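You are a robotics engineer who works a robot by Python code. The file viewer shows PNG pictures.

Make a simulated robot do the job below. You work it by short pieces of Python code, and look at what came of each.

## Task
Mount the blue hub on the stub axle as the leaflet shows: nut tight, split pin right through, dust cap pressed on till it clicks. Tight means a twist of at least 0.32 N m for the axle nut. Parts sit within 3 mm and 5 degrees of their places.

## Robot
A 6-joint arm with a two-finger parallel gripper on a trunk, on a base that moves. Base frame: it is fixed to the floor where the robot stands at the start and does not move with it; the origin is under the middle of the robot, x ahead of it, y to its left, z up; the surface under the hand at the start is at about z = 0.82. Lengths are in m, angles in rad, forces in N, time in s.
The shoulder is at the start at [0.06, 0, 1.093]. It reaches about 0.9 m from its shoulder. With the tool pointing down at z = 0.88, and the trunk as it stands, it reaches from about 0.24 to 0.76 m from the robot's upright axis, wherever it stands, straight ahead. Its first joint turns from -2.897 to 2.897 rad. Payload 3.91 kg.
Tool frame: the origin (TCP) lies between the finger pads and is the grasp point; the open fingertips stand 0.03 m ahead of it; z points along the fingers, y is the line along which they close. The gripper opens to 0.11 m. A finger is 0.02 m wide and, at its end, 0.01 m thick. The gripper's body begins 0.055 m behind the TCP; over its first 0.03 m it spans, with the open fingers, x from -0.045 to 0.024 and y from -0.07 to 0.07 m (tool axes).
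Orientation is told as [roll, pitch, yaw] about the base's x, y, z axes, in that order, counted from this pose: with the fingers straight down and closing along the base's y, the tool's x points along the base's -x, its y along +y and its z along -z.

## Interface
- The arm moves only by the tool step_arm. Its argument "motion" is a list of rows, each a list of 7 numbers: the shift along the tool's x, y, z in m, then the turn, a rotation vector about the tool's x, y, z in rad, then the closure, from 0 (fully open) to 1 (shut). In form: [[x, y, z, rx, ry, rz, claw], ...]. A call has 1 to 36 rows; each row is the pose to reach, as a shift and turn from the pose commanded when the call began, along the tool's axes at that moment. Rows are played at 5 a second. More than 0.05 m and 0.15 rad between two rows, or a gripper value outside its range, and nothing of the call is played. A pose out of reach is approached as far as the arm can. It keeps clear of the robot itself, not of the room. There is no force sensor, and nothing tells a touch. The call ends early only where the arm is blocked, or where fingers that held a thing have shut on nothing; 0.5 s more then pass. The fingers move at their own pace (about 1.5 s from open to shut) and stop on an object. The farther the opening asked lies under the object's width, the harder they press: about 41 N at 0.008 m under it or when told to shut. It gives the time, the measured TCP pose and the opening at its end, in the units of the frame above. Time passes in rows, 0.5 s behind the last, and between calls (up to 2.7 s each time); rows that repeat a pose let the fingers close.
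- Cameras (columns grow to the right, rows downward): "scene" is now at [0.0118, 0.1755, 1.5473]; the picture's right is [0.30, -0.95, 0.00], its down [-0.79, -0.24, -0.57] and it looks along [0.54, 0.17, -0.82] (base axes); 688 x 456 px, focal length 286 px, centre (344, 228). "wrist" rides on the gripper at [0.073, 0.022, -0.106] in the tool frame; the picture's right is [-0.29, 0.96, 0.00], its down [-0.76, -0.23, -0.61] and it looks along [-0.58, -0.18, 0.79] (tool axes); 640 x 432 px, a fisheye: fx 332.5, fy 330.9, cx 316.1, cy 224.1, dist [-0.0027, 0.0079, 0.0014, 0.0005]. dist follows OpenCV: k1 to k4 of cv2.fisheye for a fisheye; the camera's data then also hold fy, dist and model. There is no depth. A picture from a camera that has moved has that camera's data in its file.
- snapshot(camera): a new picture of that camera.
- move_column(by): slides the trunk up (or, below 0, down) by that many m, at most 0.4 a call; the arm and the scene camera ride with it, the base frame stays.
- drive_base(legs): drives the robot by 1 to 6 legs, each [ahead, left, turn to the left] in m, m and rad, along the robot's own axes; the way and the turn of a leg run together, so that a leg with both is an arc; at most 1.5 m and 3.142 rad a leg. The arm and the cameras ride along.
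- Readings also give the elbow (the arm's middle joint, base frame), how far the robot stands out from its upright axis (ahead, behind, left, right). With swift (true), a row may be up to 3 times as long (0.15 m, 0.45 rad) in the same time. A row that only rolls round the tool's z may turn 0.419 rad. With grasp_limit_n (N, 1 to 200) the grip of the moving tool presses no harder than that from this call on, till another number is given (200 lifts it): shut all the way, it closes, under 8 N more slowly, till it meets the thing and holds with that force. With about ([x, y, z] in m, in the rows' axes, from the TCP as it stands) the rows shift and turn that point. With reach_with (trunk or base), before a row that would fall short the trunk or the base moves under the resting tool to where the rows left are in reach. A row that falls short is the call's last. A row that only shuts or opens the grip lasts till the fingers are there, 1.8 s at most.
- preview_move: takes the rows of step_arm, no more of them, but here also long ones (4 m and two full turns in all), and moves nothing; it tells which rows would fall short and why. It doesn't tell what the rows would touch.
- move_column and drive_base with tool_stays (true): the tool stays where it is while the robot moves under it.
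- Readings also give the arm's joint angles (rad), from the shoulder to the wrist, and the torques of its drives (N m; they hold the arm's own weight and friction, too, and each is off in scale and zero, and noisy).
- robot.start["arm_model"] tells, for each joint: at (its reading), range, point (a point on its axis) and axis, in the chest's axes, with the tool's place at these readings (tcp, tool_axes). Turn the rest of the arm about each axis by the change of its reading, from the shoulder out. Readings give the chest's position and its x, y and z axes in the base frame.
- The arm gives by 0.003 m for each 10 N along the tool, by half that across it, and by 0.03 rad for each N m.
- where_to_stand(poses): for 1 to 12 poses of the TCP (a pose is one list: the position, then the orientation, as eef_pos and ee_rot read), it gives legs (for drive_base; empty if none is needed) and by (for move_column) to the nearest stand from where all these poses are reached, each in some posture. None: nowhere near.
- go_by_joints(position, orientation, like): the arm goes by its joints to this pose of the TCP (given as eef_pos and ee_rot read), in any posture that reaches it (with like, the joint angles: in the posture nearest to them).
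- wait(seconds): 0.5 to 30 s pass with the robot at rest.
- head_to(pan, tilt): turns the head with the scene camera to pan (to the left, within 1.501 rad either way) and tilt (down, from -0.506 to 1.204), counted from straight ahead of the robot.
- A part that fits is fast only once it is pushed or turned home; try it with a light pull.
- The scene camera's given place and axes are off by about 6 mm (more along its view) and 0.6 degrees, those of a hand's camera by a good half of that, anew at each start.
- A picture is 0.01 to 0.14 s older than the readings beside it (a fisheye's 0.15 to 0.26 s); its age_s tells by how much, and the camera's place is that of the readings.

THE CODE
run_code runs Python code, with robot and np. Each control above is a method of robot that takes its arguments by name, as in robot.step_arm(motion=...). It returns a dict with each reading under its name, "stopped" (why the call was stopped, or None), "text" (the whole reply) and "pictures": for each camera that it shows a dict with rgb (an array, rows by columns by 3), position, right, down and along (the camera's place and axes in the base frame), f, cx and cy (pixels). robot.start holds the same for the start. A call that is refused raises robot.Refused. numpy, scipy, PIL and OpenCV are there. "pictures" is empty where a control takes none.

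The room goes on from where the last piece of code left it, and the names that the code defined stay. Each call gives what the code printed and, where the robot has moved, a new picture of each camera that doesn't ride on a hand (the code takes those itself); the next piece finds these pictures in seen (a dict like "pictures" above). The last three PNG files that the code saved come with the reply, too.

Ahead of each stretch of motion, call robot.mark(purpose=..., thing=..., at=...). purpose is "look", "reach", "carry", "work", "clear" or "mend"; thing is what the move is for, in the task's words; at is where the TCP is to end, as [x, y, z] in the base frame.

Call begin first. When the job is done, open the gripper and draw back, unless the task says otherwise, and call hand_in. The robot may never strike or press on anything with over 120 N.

Request:
begin()

```text
The code runs in /workdir/runs/start0.
t: 0.0
eef_pos: [0.313, -0.1593, 1.2084]
ee_rot: [0.0, 0.0, 0.0]
opening: 0.1101
joint angles: [0.56, -0.017, 0.0, 1.627, 0.0, 1.532, -0.56]
joint torques: [0.56, -6.47, 0.16, -7.15, -0.03, -0.02, -0.06]
elbow: [0.0289, 0.0167, 1.4573]
trunk travel left (down, up): [-0.533, 0.057]
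robot x, y, heading: [0.0014, 0.0009, 0.001]
stands out: [0.366, 0.296, 0.296, 0.296]
chest position: [-0.0005, 0.0006, 1.093]
chest axes: [[1.0, 0.0, 0.0], [0.0, 1.0, -0.0003], [0.0, 0.0003, 1.0]]
head pan, tilt: [0.302, 0.965]
at 0 s; pictures: scene
```

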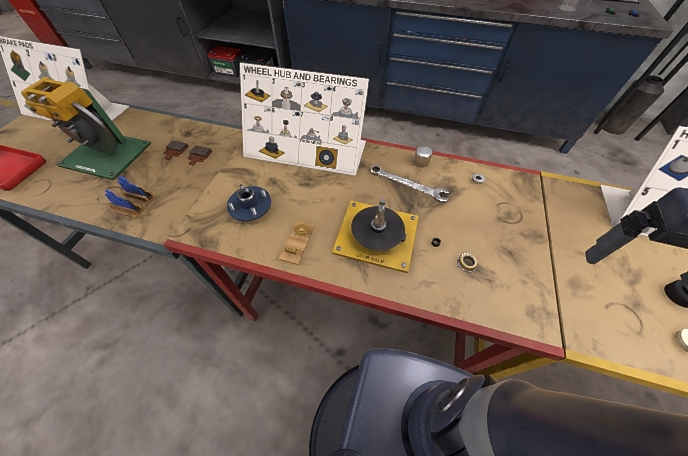

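```python
from PIL import Image
import cv2, json
print({k:(v if k not in('pictures','text') else '') for k,v in robot.start.items()})
s=robot.snapshot(camera='scene'); w=robot.snapshot(camera='wrist')
p=s['pictures']['scene']; print({k:v for k,v in p.items() if k!='rgb'})
pw=w['pictures']['wrist']; print({k:v for k,v in pw.items() if k!='rgb'})
def crop(p,box,sc,name):
    im=Image.fromarray(p['rgb'] if isinstance(p,dict) else p).crop(box); im=im.resize((int(im.width*sc),int(im.height*sc)),Image.BICUBIC); im.save(name)
crop(p,(230,55,380,185),7,'a.png')
crop(p,(210,130,510,290),4,'b.png')
crop(pw,(0,0,640,432),2,'c.png')
```

```text
{'stopped': None, 'text': '', 't': 0.0, 'eef_pos': [0.313, -0.1593, 1.2084], 'ee_rot': [0.0, 0.0, 0.0], 'opening': 0.1101, 'joint angles': [0.56, -0.017, 0.0, 1.627, 0.0, 1.532, -0.56], 'joint torques': [0.56, -6.47, 0.16, -7.15, -0.03, -0.02, -0.06], 'elbow': [0.0289, 0.0167, 1.4573], 'trunk travel left (down, up)': [-0.533, 0.057], 'robot x, y, heading': [0.0014, 0.0009, 0.001], 'stands out': [0.366, 0.296, 0.296, 0.296], 'chest position': [-0.0005, 0.0006, 1.093], 'chest axes': [[1.0, 0.0, 0.0], [0.0, 1.0, -0.0003], [0.0, 0.0003, 1.0]], 'head pan, tilt': [0.302, 0.965], 'pictures': '', 'arm_model': {'at': [0.56043, -0.01798, 0.0, 1.62682, 0.0, 1.53275, -0.56043], 'range': [[-2.86234, 2.86234], [-1.46608, 2.05949], [0.0, 0.0], [0.03491, 2.6529], [-2.86234, 2.86234], [-2.00713, 2.00713], [-3.00197, 3.00197]], 'point': [[0.06, -0.0002, -0.1655], [0.0599, -0.0003, 0.0002], [0.0583, 0.0007, 0.1093], [0.029, 0.0191, 0.3636], [0.119, -0.0374, 0.3295], [0.3124, -0.1588, 0.3208], [0.3124, -0.1588, 0.2508]], 'axis': [[0.0, 0.0003, -1.0], [0.5316, 0.847, 0.0002], [0.0, 0.0, 0.0], [0.5316, 0.847, 0.0002], [0.8464, -0.5312, -0.0381], [0.5316, 0.847, 0.0002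], [0.0001, 0.0002, -1.0]], 'slides': [False, False, False, False, False, False, False], 'tcp': [0.3124, -0.1588, 0.1158], 'tool_axes': [[-1.0, 0.0, -0.0001], [0.0, 1.0, 0.0002], [0.0001, 0.0002, -1.0]]}}
{'position': array([0.0118, 0.1755, 1.5473]), 'right': array([ 2.968e-01, -9.550e-01,  2.000e-04]), 'down': array([-0.7854, -0.2442, -0.5688]), 'along': array([ 0.5432,  0.1686, -0.8225]), 'f': 285.6, 'cx': 344.0, 'cy': 228.0, 'age_s': 0.086}
{'position': array([ 0.2384, -0.1356,  1.3145]), 'right': array([ 2.895e-01,  9.572e-01, -1.000e-04]), 'down': array([ 0.7595, -0.2297,  0.6086]), 'along': array([ 0.5825, -0.1763, -0.7935]), 'f': 332.5, 'cx': 316.1, 'cy': 224.1, 'fy': 330.9, 'dist': array([-0.0027,  0.0079,  0.0014,  0.0005]), 'model': 'fisheye', 'age_s': 0.203}
at 0 s; pictures: a.png, b.png, c.png
```

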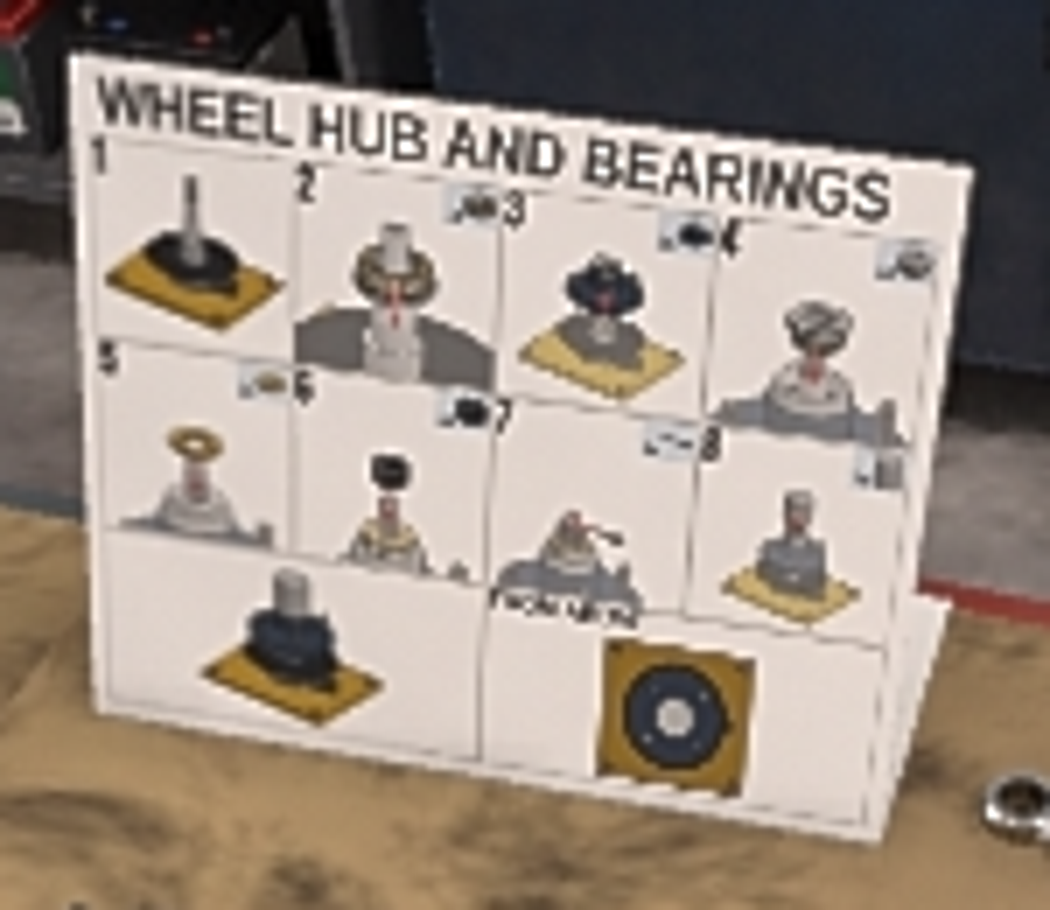

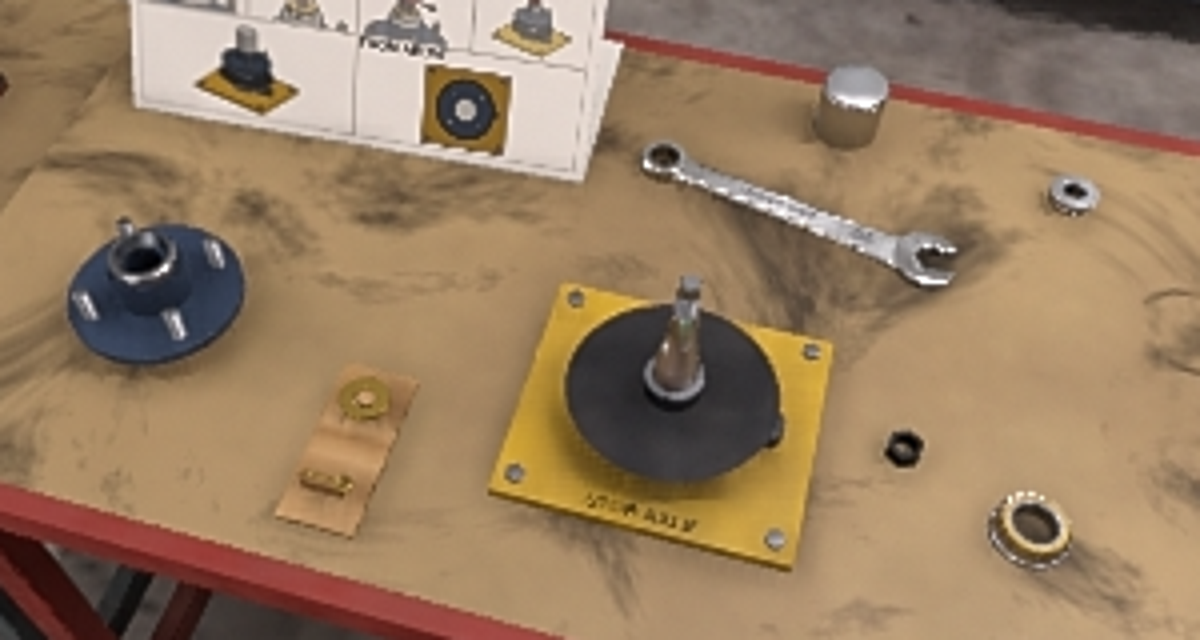

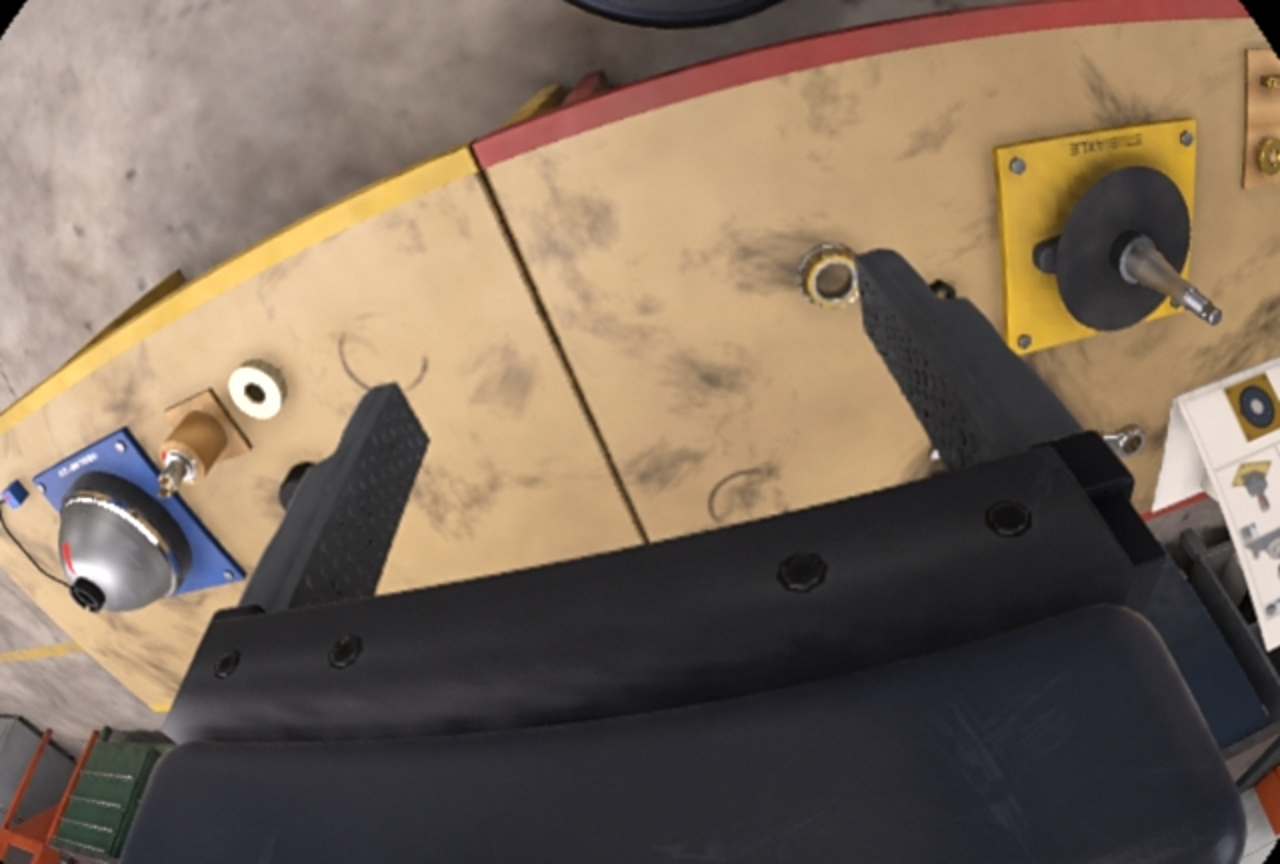

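```python
from scipy.spatial.transform import Rotation as Rot
def ray(p,u,v):
    if p.get('model')=='fisheye':
        K=np.array([[p['f'],0,p['cx']],[0,p['fy'],p['cy']],[0,0,1]])
        xd=(u-p['cx'])/p['f']; yd=(v-p['cy'])/p['fy']; td=np.hypot(xd,yd); th=td; k=p['dist']
        for i in range(20): th=td/(1+k[0]*th**2+k[1]*th**4+k[2]*th**6+k[3]*th**8)
        s=np.sin(th)/max(td,1e-9); c=np.array([xd*s,yd*s,np.cos(th)])
    else:
        c=np.array([(u-p['cx'])/p['f'],(v-p['cy'])/p['f'],1])
    d=c[0]*p['right']+c[1]*p['down']+c[2]*p['along']
    return d/np.linalg.norm(d)
def onz(p,u,v,z):
    d=ray(p,u,v); return p['position']+d*(z-p['position'][2])/d[2]
def proj(p,X):
    X=np.atleast_2d(X)-p['position']
    x=X@p['right'];y=X@p['down'];z=X@p['along']
    if p.get('model')=='fisheye':
        r=np.hypot(x,y); th=np.arctan2(r,z); k=p['dist']
        td=th*(1+k[0]*th**2+k[1]*th**4+k[2]*th**6+k[3]*th**8)
        return np.stack([p['cx']+p['f']*td*x/np.maximum(r,1e-12),p['cy']+p['fy']*td*y/np.maximum(r,1e-12)],1)
    return np.stack([p['cx']+p['f']*x/z,p['cy']+p['f']*y/z],1)
def tri(obs):
    A=np.zeros((3,3));b=np.zeros(3)
    for p,u,v in obs:
        d=ray(p,u,v);M=np.eye(3)-np.outer(d,d);A+=M;b+=M@p['position']
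    X=np.linalg.solve(A,b)
    return X,[np.round(proj(p,X)[0]-[u,v],1) for p,u,v in obs]
def snap(cam='wrist',n=6):
    acc=[]
    for i in range(n):
        q=robot.snapshot(camera=cam)['pictures'][cam]; acc.append(q['rgb'].astype(float))
    q=dict(q); q['rgb']=np.clip(np.mean(acc,0)+.5,0,255).astype(np.uint8); return q
np.set_printoptions(precision=4,suppress=True)
S0=snap('scene',8); W0=snap('wrist',8)
for n,(u,v) in dict(inner=(468,262),nut=(436,242),outer=(478.5,179),cap=(422.5,160),hub=(249,203),washer=(301,229.5),pin=(292,251),axle=(379,226),ring=(376,170),openend=(442,195),pl1=(350.5,201),pl2=(418.3,215),pl3=(407.7,272),pl4=(332.3,253)).items():
    print(n,onz(S0,u,v,0.825))
print('inner',tri([(S0,468,261.5),(W0,415,138)]))
print('tip',tri([(S0,382.3,200.5),(W0,607.5,158.5)]))
print('bolt',tri([(S0,403.7,264.8),(W0,508.5,82.5)]))
print('bolt',tri([(S0,338.7,248.2),(W0,593,69)]))
print('bolt',tri([(S0,413,218),(W0,512,171)]))
crop(S0,(230,55,380,185),7,'a.png')
crop(S0,(210,170,330,280),8,'b.png')
crop(S0,(360,135,500,285),7,'c.png')
```

```text
inner [ 0.4813 -0.0477  0.825 ]
nut [0.5217 0.0472 0.825 ]
outer [ 0.8267 -0.0629  0.825 ]
cap [0.8653 0.1379 0.825 ]
hub [0.4915 0.65   0.825 ]
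washer [0.4444 0.4477 0.825 ]
pin [0.3661 0.444  0.825 ]
axle [0.5281 0.2225 0.825 ]
ring [0.7637 0.2891 0.825 ]
openend [0.7141 0.0506 0.825 ]
pl1 [0.5983 0.3352 0.825 ]
pl2 [0.6068 0.1132 0.825 ]
pl3 [0.3994 0.1104 0.825 ]
pl4 [0.3946 0.3298 0.825 ]
inner (array([ 0.4692, -0.0426,  0.8421]), [array([0.1, 0.8]), array([0.7, 1.2])])
tip (array([0.4867, 0.2217, 0.9898]), [array([-0.1,  1. ]), array([0.6, 1.7])])
bolt (array([0.4053, 0.1261, 0.845 ]), [array([0. , 0.6]), array([0.5, 0.9])])
bolt (array([0.4018, 0.3124, 0.8442]), [array([-0. ,  0.9]), array([0.7, 1.3])])
bolt (array([0.5689, 0.1287, 0.8486]), [array([-0.1,  0.6]), array([0.3, 0.9])])
at 0 s; pictures: a.png, b.png, c.png
```

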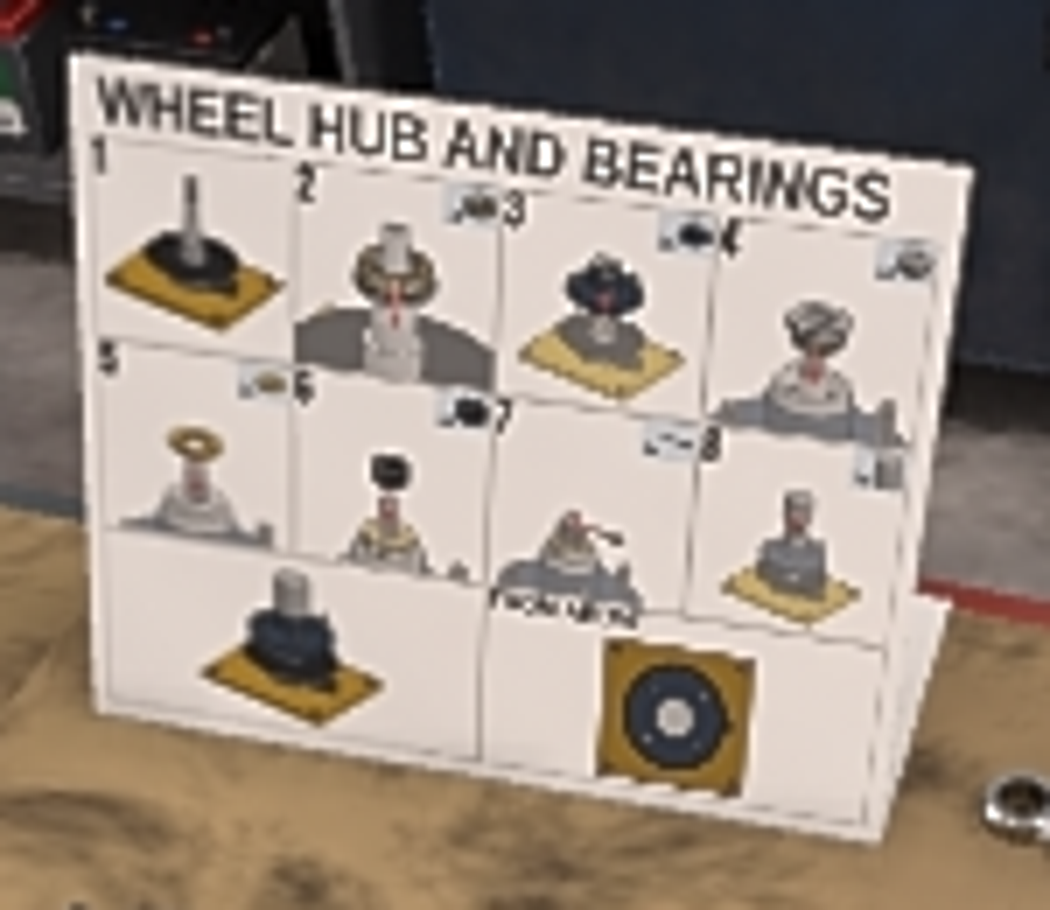

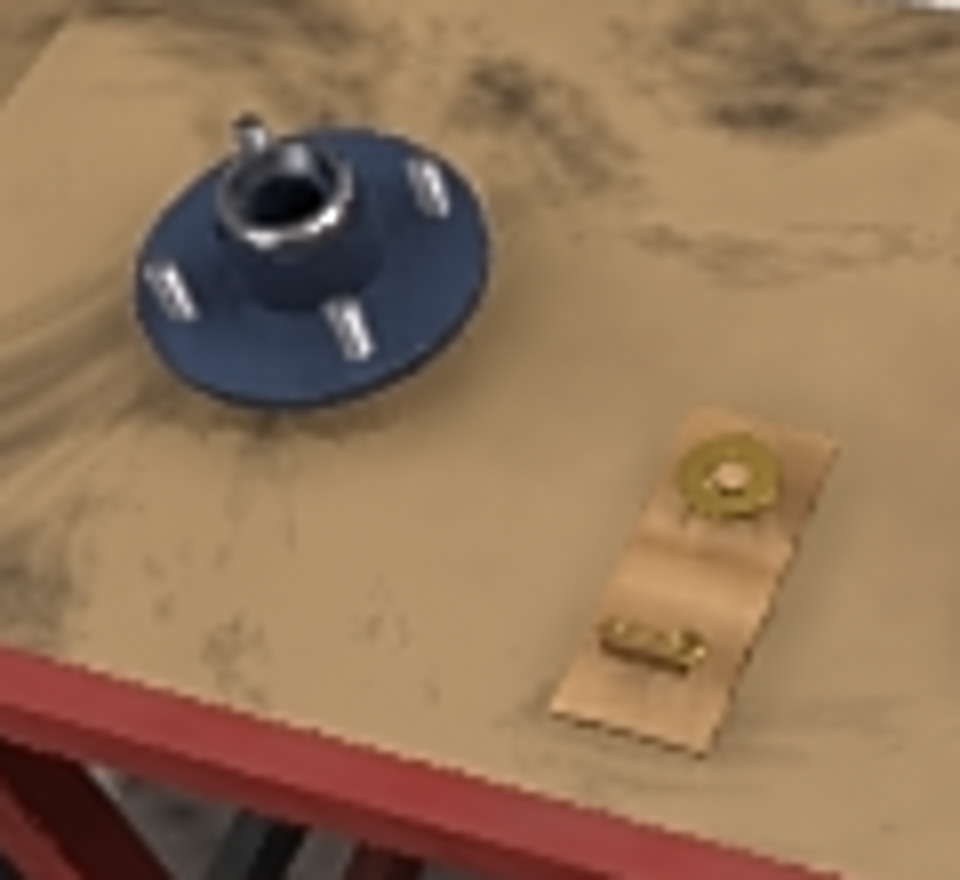

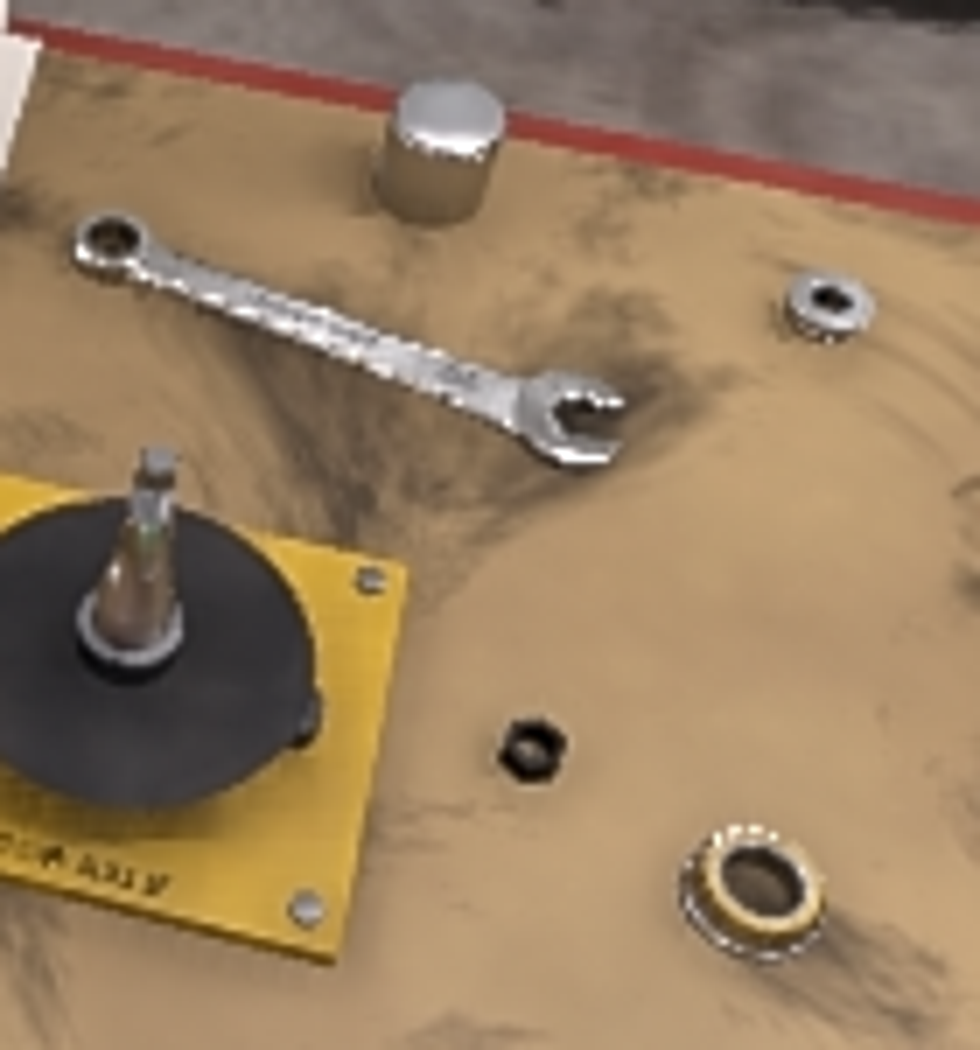

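```python
for n,(u,v,z) in dict(e1=(167,240,.83),e2=(563,351,.83),e1b=(167,247,.80),e2b=(563,360,.80),foot1=(252,318,0),foot2=(458,372,0),plat1=(368,350,.92),plat2=(440,358,.92),plat3=(470,372,.92),base=(335,378,0.3),base2=(312,440,.3),leaf1=(243.5,157,.83),leaf2=(355.5,175,.83),far=(540,172,.83)).items():
    print(n,onz(S0,u,v,z))
poses=[[0.47,-0.043,0.86,0,0,0],[0.81,-0.06,0.86,0,0,0],[0.85,0.138,0.88,0,0,0],[0.47,0.62,0.9,0,0,0],[0.487,0.22,1.1,0,0,0],[0.487,0.22,.9,0,0,0],[0.355,0.435,.87,0,0,0]]
print(robot.where_to_stand(poses=poses))
crop(S0,(150,220,600,456),2.6,'a.png')
```

```text
e1 [0.2883 0.8112 0.83  ]
e2 [ 0.3025 -0.274   0.83  ]
e1b [0.2784 0.8218 0.8   ]
e2b [ 0.2926 -0.2904  0.8   ]
foot1 [0.3208 0.7922 0.    ]
foot2 [ 0.3824 -0.2928  0.    ]
plat1 [0.1488 0.1661 0.92  ]
plat2 [0.1774 0.0226 0.92  ]
plat3 [ 0.1691 -0.0371  0.92  ]
base [0.1468 0.2539 0.3   ]
base2 [-0.0614  0.27    0.3   ]
leaf1 [0.6794 0.7709 0.83  ]
leaf2 [0.7131 0.3511 0.83  ]
far [ 0.9209 -0.2674  0.83  ]
{'stopped': None, 'text': 'legs: [[0.15, 0.15, 0.0]]\nby: 0.0', 'legs': [[0.15, 0.15, 0.0]], 'by': 0.0, 'pictures': {}}
at 0 s; pictures: scene, a.png
```

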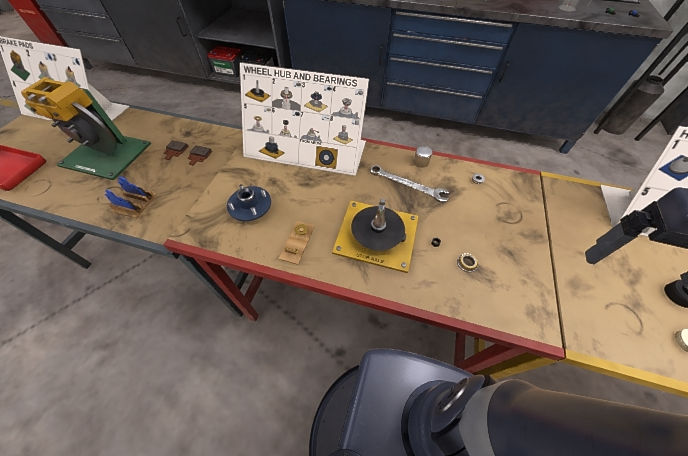

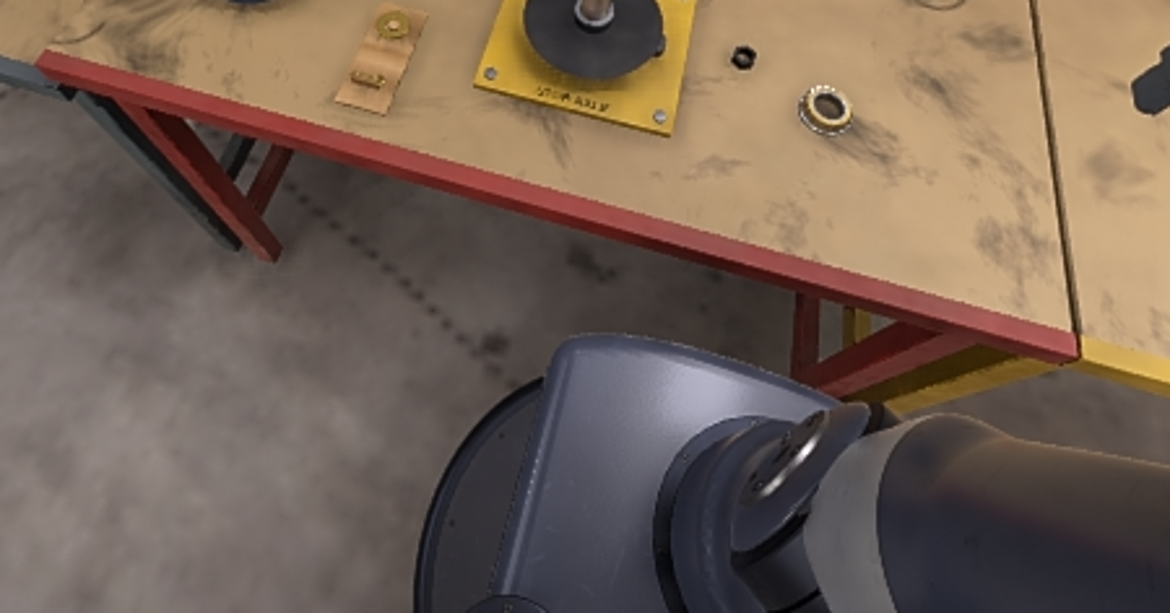

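```python
robot.mark(purpose='reach',thing='inner bearing',at=[0.47,-0.043,0.862])
r=robot.drive_base(legs=[[0.09,0.14,0.0]]); print(r['text'])
S1=snap('scene',8); W1=snap('wrist',8)
crop(W1,(0,0,640,432),2,'c.png')
print({k:v for k,v in S1.items() if k!='rgb'})
```

```text
t: 1.7
eef_pos: [0.4046, -0.0177, 1.2092]
ee_rot: [0.0, 0.0, -0.004]
opening: 0.1101
joint angles: [0.56, -0.017, 0.0, 1.627, 0.0, 1.532, -0.56]
joint torques: [0.37, -6.78, 0.09, -7.12, 0.0, -0.02, -0.06]
elbow: [0.1244, 0.1607, 1.4552]
trunk travel left (down, up): [-0.533, 0.057]
robot x, y, heading: [0.094, 0.1418, 0.002]
stands out: [0.366, 0.296, 0.296, 0.296]
chest position: [0.0926, 0.1418, 1.0933]
chest axes: [[1.0, -0.0033, -0.0001], [0.0033, 1.0, -0.0003], [0.0001, 0.0003, 1.0]]
head pan, tilt: [0.302, 0.965]
{'position': array([0.1049, 0.3168, 1.5473]), 'right': array([ 0.2937, -0.9559,  0.0003]), 'down': array([-0.7862, -0.2417, -0.5687]), 'along': array([ 0.5437,  0.1668, -0.8225]), 'f': 285.6, 'cx': 344.0, 'cy': 228.0, 'age_s': 0.096}
at 2 s; pictures: scene, c.png
```

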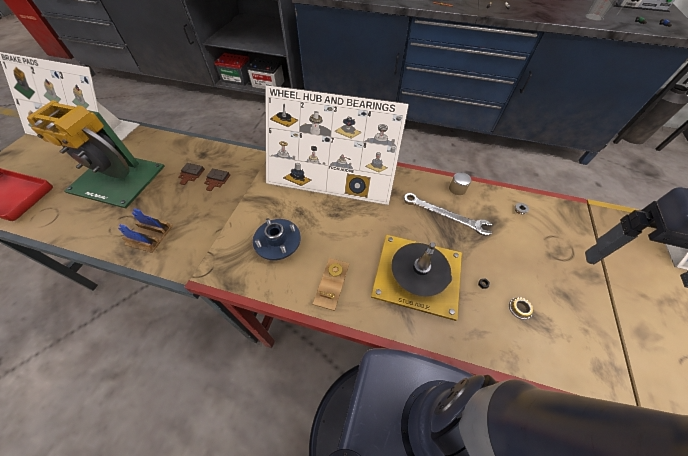

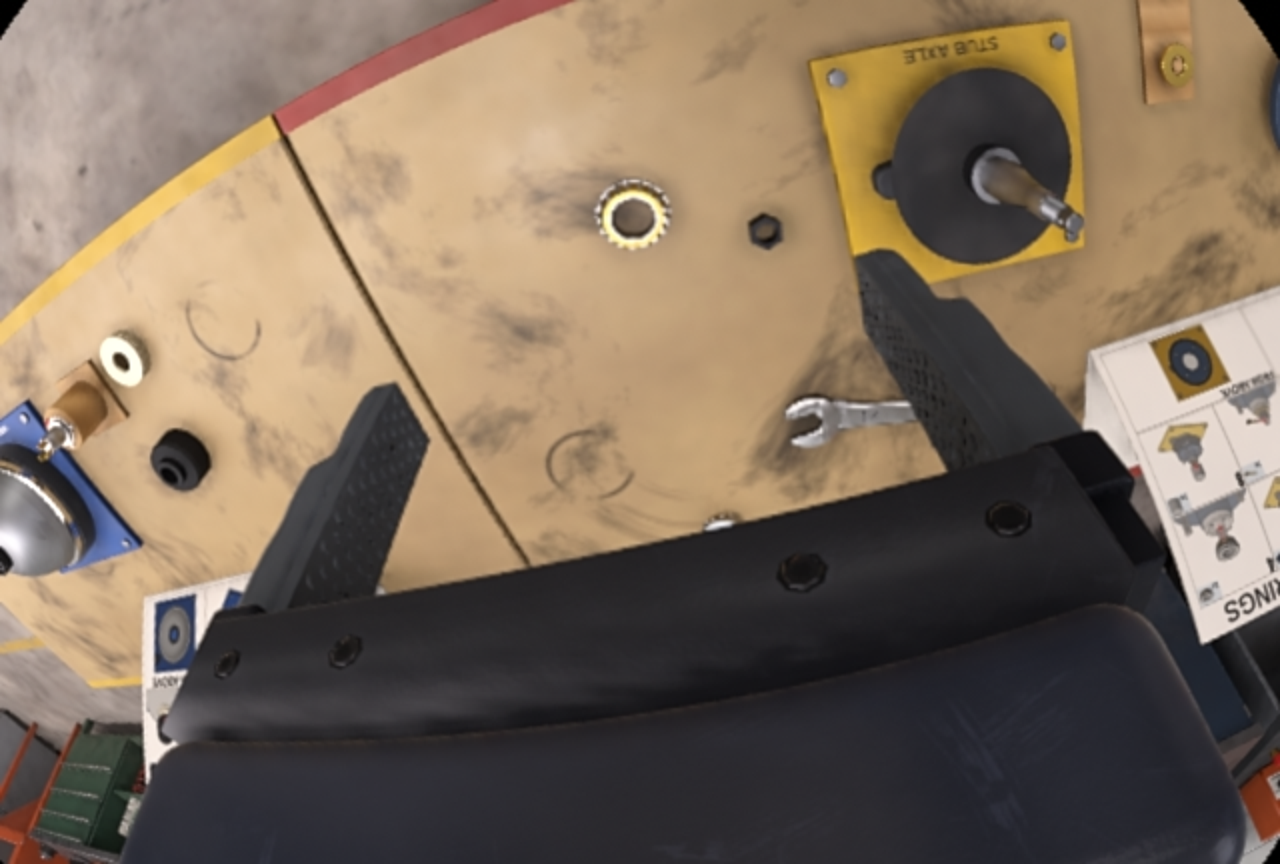

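```python
print({k:v for k,v in W1.items() if k!='rgb'})
print(repr(W1['position'].tolist()),r['eef_pos'],r['joint angles'])
crop(S1,(258,80,414,210),7,'a.png')
Image.fromarray(W1['rgb']).crop((530,135,640,330)).rotate(180).resize((660,1170),Image.BICUBIC).save('b.png')
crop(W1,(280,0,620,160),4,'c.png')
```

```text
{'position': array([0.331 , 0.0047, 1.3155]), 'right': array([ 0.2939,  0.9558, -0.0002]), 'down': array([ 0.7587, -0.2331,  0.6083]), 'along': array([ 0.5815, -0.1789, -0.7937]), 'f': 332.5, 'cx': 316.1, 'cy': 224.1, 'fy': 330.9, 'dist': array([-0.0027,  0.0079,  0.0014,  0.0005]), 'model': 'fisheye', 'age_s': 0.18}
[0.331, 0.0047, 1.3155] [0.4046, -0.0177, 1.2092] [0.56, -0.017, 0.0, 1.627, 0.0, 1.532, -0.56]
at 2 s; pictures: a.png, b.png, c.png
```

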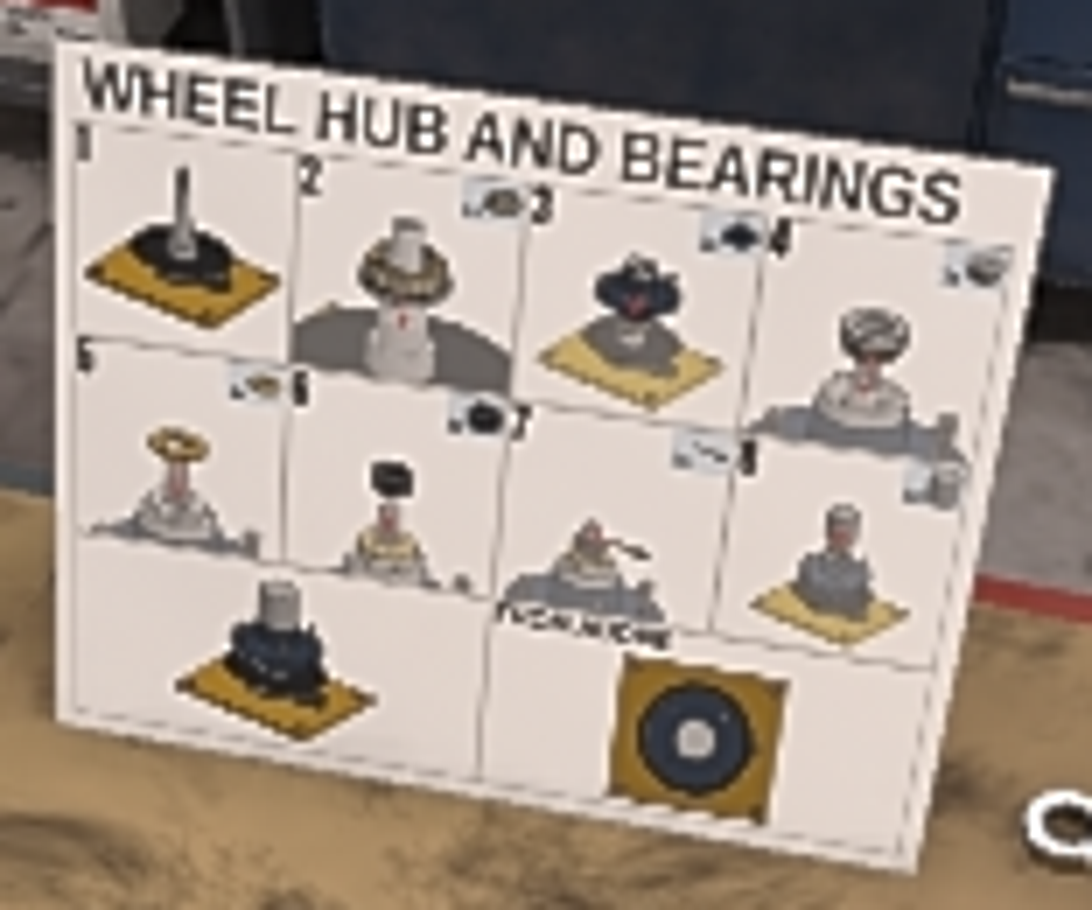

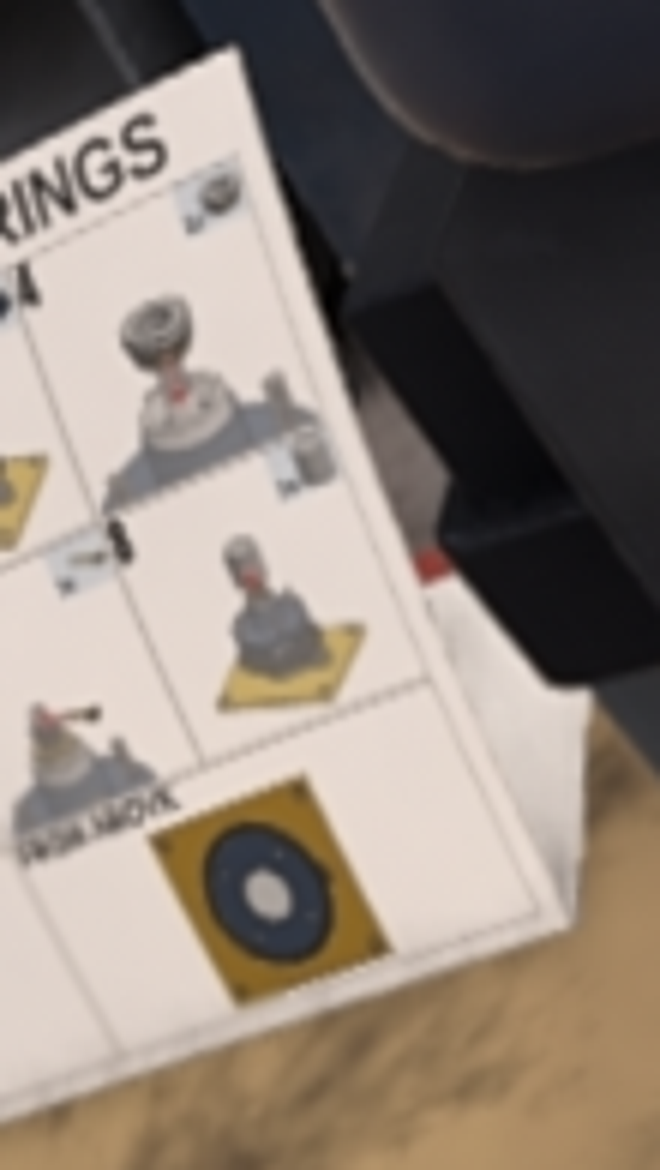

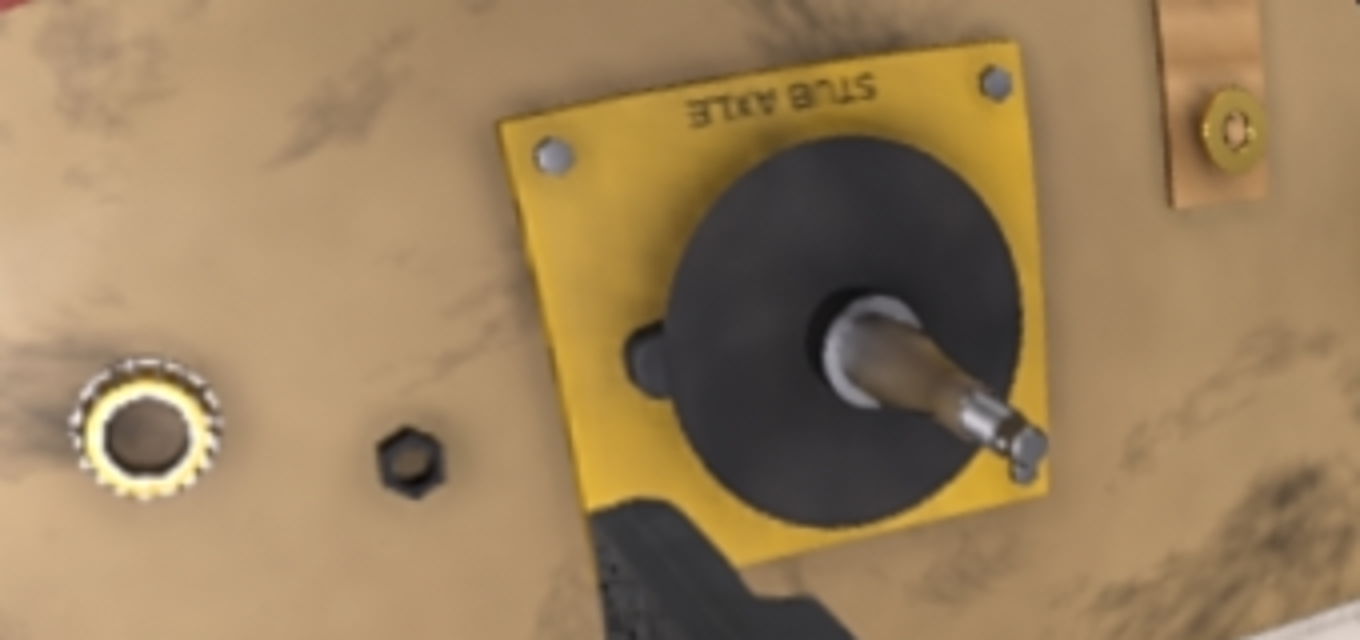

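```python
from PIL import ImageDraw
def zoom(p,box,sc,name=None,curves=(),grid=10,gain=1.0,gamma=1.0):
    a=p['rgb'].astype(float)/255
    a=(np.clip(a*gain,0,1)**gamma*255).astype(np.uint8)
    im=Image.fromarray(a).crop(box); im=im.resize((int(im.width*sc),int(im.height*sc)),Image.BICUBIC)
    d=ImageDraw.Draw(im)
    # pixel coordinates: integer = pixel centre
    f=lambda u,v:((u+.5-box[0])*sc,(v+.5-box[1])*sc)
    if grid:
        for u in range((box[0]//grid+1)*grid,box[2],grid):
            x,_=f(u,0); d.line([(x,0),(x,8)],fill=(255,255,0)); d.text((x+2,8),str(u),fill=(0,255,255))
            for v in range((box[1]//grid+1)*grid,box[3],grid):
                x,y=f(u,v); d.ellipse([x-1,y-1,x+1,y+1],fill=(0,255,255))
        for v in range((box[1]//grid+1)*grid,box[3],grid):
            _,y=f(0,v); d.line([(0,y),(8,y)],fill=(255,255,0)); d.text((10,y-5),str(v),fill=(0,255,255))
    cols=[(255,0,0),(0,255,0),(0,128,255),(255,0,255),(255,255,0)]
    for i,c in enumerate(curves):
        c=np.atleast_2d(c); uv=proj(p,c) if c.shape[1]==3 else c
        for u,v in uv:
            x,y=f(u,v); d.ellipse([x-1.2,y-1.2,x+1.2,y+1.2],fill=cols[i%5])
    if name: im.save(name)
    return im
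def side(ims,name):
    W=sum(i.width for i in ims);H=max(i.height for i in ims);o=Image.new('RGB',(W,H));x=0
    for i in ims:o.paste(i,(x,0));x+=i.width
    o.save(name)
def circ(c,r,n=36):
    t=np.linspace(0,2*np.pi,n,endpoint=False); return np.array(c)+r*np.stack([np.cos(t),np.sin(t),0*t],1)
side([zoom(S0,(325,190,425,280),8),zoom(S1,(367,232,467,322),8)],'a.png')
side([zoom(W0,(490,50,620,185),6),zoom(W1,(400,5,550,145),6)],'b.png')
```

```text
at 2 s; pictures: a.png, b.png
```

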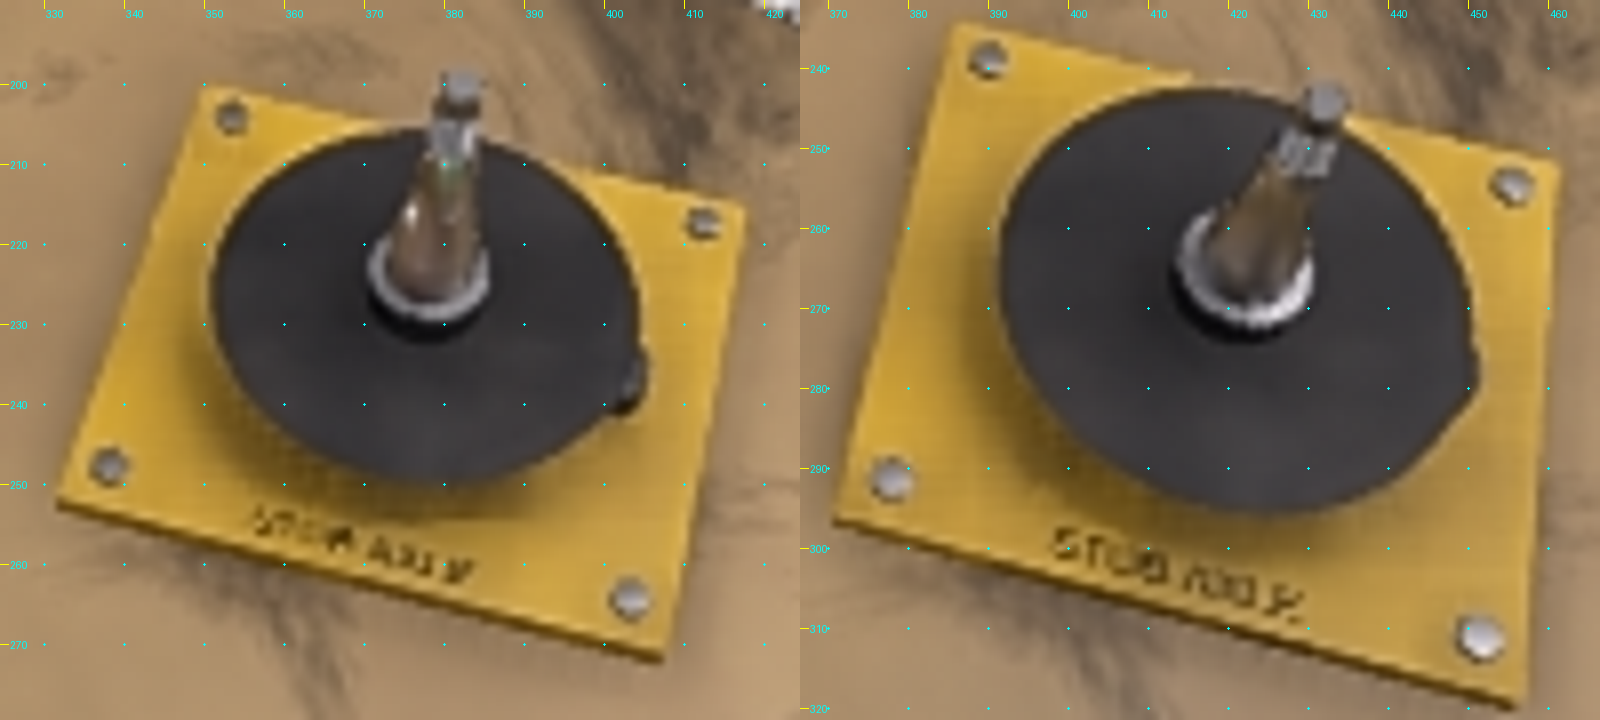

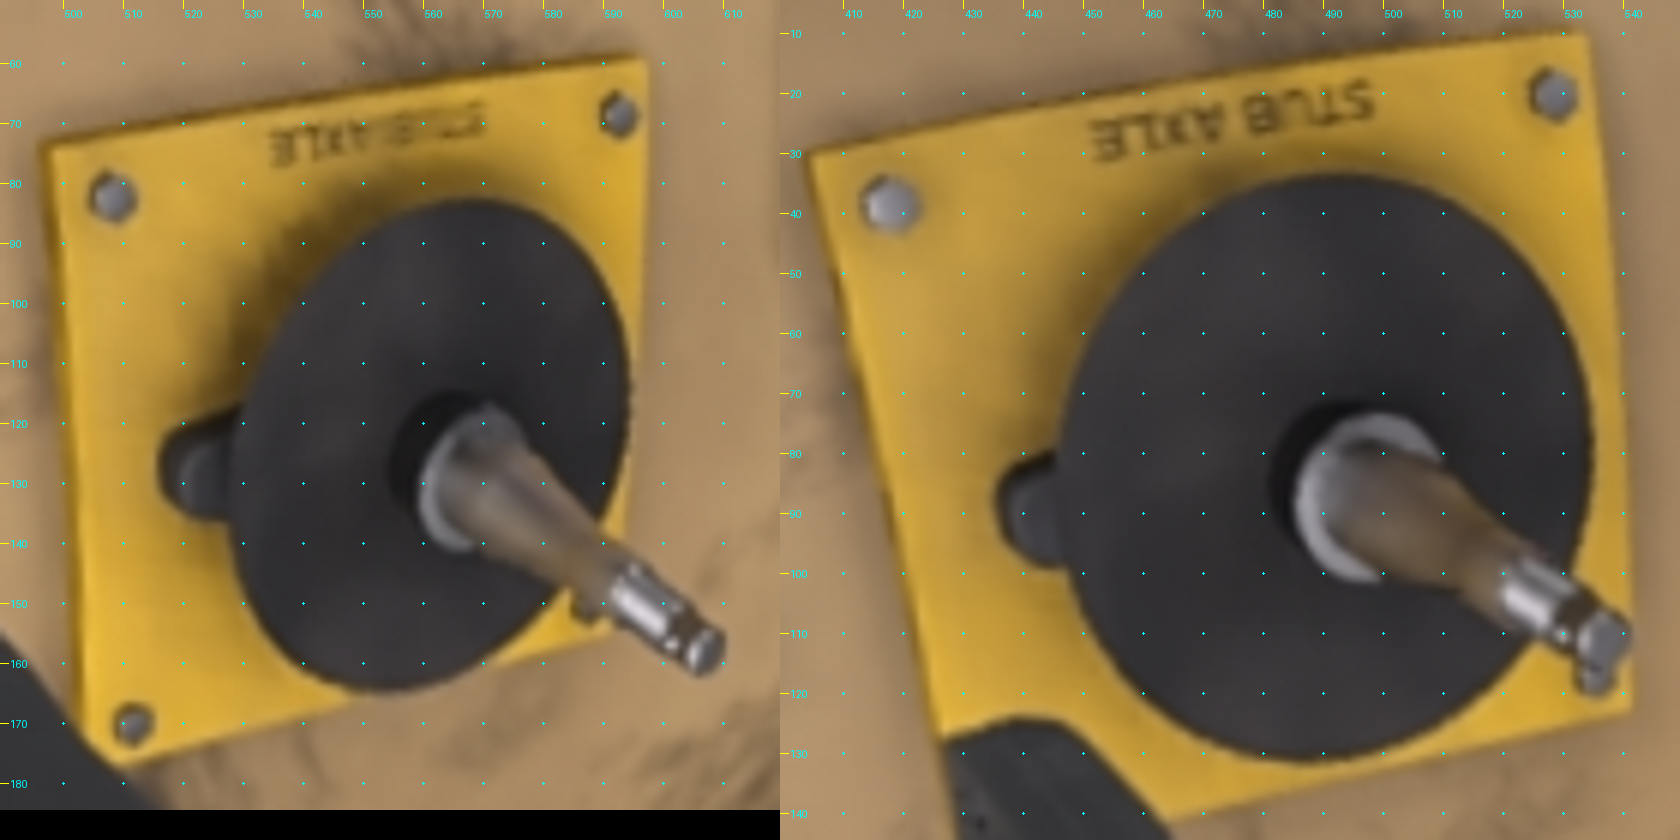

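```python
print('tip',tri([(S0,382.4,200),(S1,432.2,244.2),(W0,607.3,158),(W1,536.8,110.8)]))
print('tip w',tri([(W0,607.3,158),(W1,536.8,110.8)]))
print('shoulder',tri([(S0,378,223.4),(S1,422,264.7),(W0,568.7,129.2),(W1,498,87.3)]))
print('shoulder w',tri([(W0,568.7,129.2),(W1,498,87.3)]))
print('bolt',tri([(S0,403.3,264),(S1,451.5,310.8),(W0,508.8,82.6),(W1,418,38.7)]))
print('bolt w',tri([(W0,508.8,82.6),(W1,418,38.7)]),tri([(S0,403.3,264),(S1,451.5,310.8)]))
print('inner',tri([(S0,467.7,260.5),(S1,521.5,306),(W0,414.5,137.5),(W1,316.3,108.2)]))
R0=np.diag([-1.,1,-1])
def Rm(rpy): return Rot.from_euler('xyz',rpy).as_matrix()@R0
def rpy_of(R): return Rot.from_matrix(R@R0).as_euler('xyz')
AM=robot.start['arm_model']
def fk(r):
    q=np.array(r['joint angles']); T=np.eye(4)
    for i in range(7):
        a=np.array(AM['axis'][i]); 
        if np.linalg.norm(a)<.5: continue
        Ri=Rot.from_rotvec(a/np.linalg.norm(a)*(q[i]-AM['at'][i])).as_matrix(); pt=np.array(AM['point'][i])
        Ti=np.eye(4);Ti[:3,:3]=Ri;Ti[:3,3]=pt-Ri@pt;T=T@Ti
    C=np.array(r['chest axes']).T
    return np.array(r['chest position'])+C@(T[:3,:3]@AM['tcp']+T[:3,3]), C@T[:3,:3]@np.array(AM['tool_axes']).T
pp,RR=fk(r); print(pp,rpy_of(RR)); pp,RR=fk(robot.start); print(pp,rpy_of(RR))
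print(robot.preview_move(motion=[[0,0,0.05,0,0,0,0]]))
side([zoom(S0,(450,245,486,281),14),zoom(S1,(503,289,539,325),14),zoom(W1,(290,82,342,134),10)],'a.png')
```

```text
tip (array([0.4879, 0.2231, 0.9893]), [array([-0.7,  1.2]), array([0.3, 0.9]), array([1.1, 2.5]), array([-0.2,  1.1])])
tip w (array([0.4909, 0.2303, 0.9793]), [array([-0.1,  0.2]), array([ 0.1, -0.3])])
shoulder (array([0.4884, 0.2237, 0.8869]), [array([-0.4,  0.9]), array([0.2, 0.8]), array([1. , 2.2]), array([-0.1,  0.6])])
shoulder w (array([0.491 , 0.2301, 0.8756]), [array([-0.2,  0.3]), array([ 0.2, -0.4])])
bolt (array([0.4076, 0.1284, 0.8433]), [array([-0.3,  0.7]), array([0.3, 0.6]), array([1. , 1.7]), array([-0.3,  0.3])])
bolt w (array([0.4084, 0.1318, 0.8336]), [array([-0.1,  0.3]), array([ 0.1, -0.3])]) (array([0.4106, 0.1281, 0.841 ]), [array([-0.2,  0.2]), array([ 0.2, -0.2])])
inner (array([ 0.4738, -0.0412,  0.8379]), [array([-0.6,  1. ]), array([0.1, 0.8]), array([1.8, 3. ]), array([-1.4,  0.2])])
[ 0.4047 -0.018   1.2088] [ 0.0001  0.0003 -0.0033]
[ 0.3122 -0.1582  1.2085] [0.0001 0.0002 0.    ]
{'stopped': None, 'text': 'every row is in reach', 'every row is in reach': '', 'pictures': {}}
at 2 s; pictures: scene, a.png
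```

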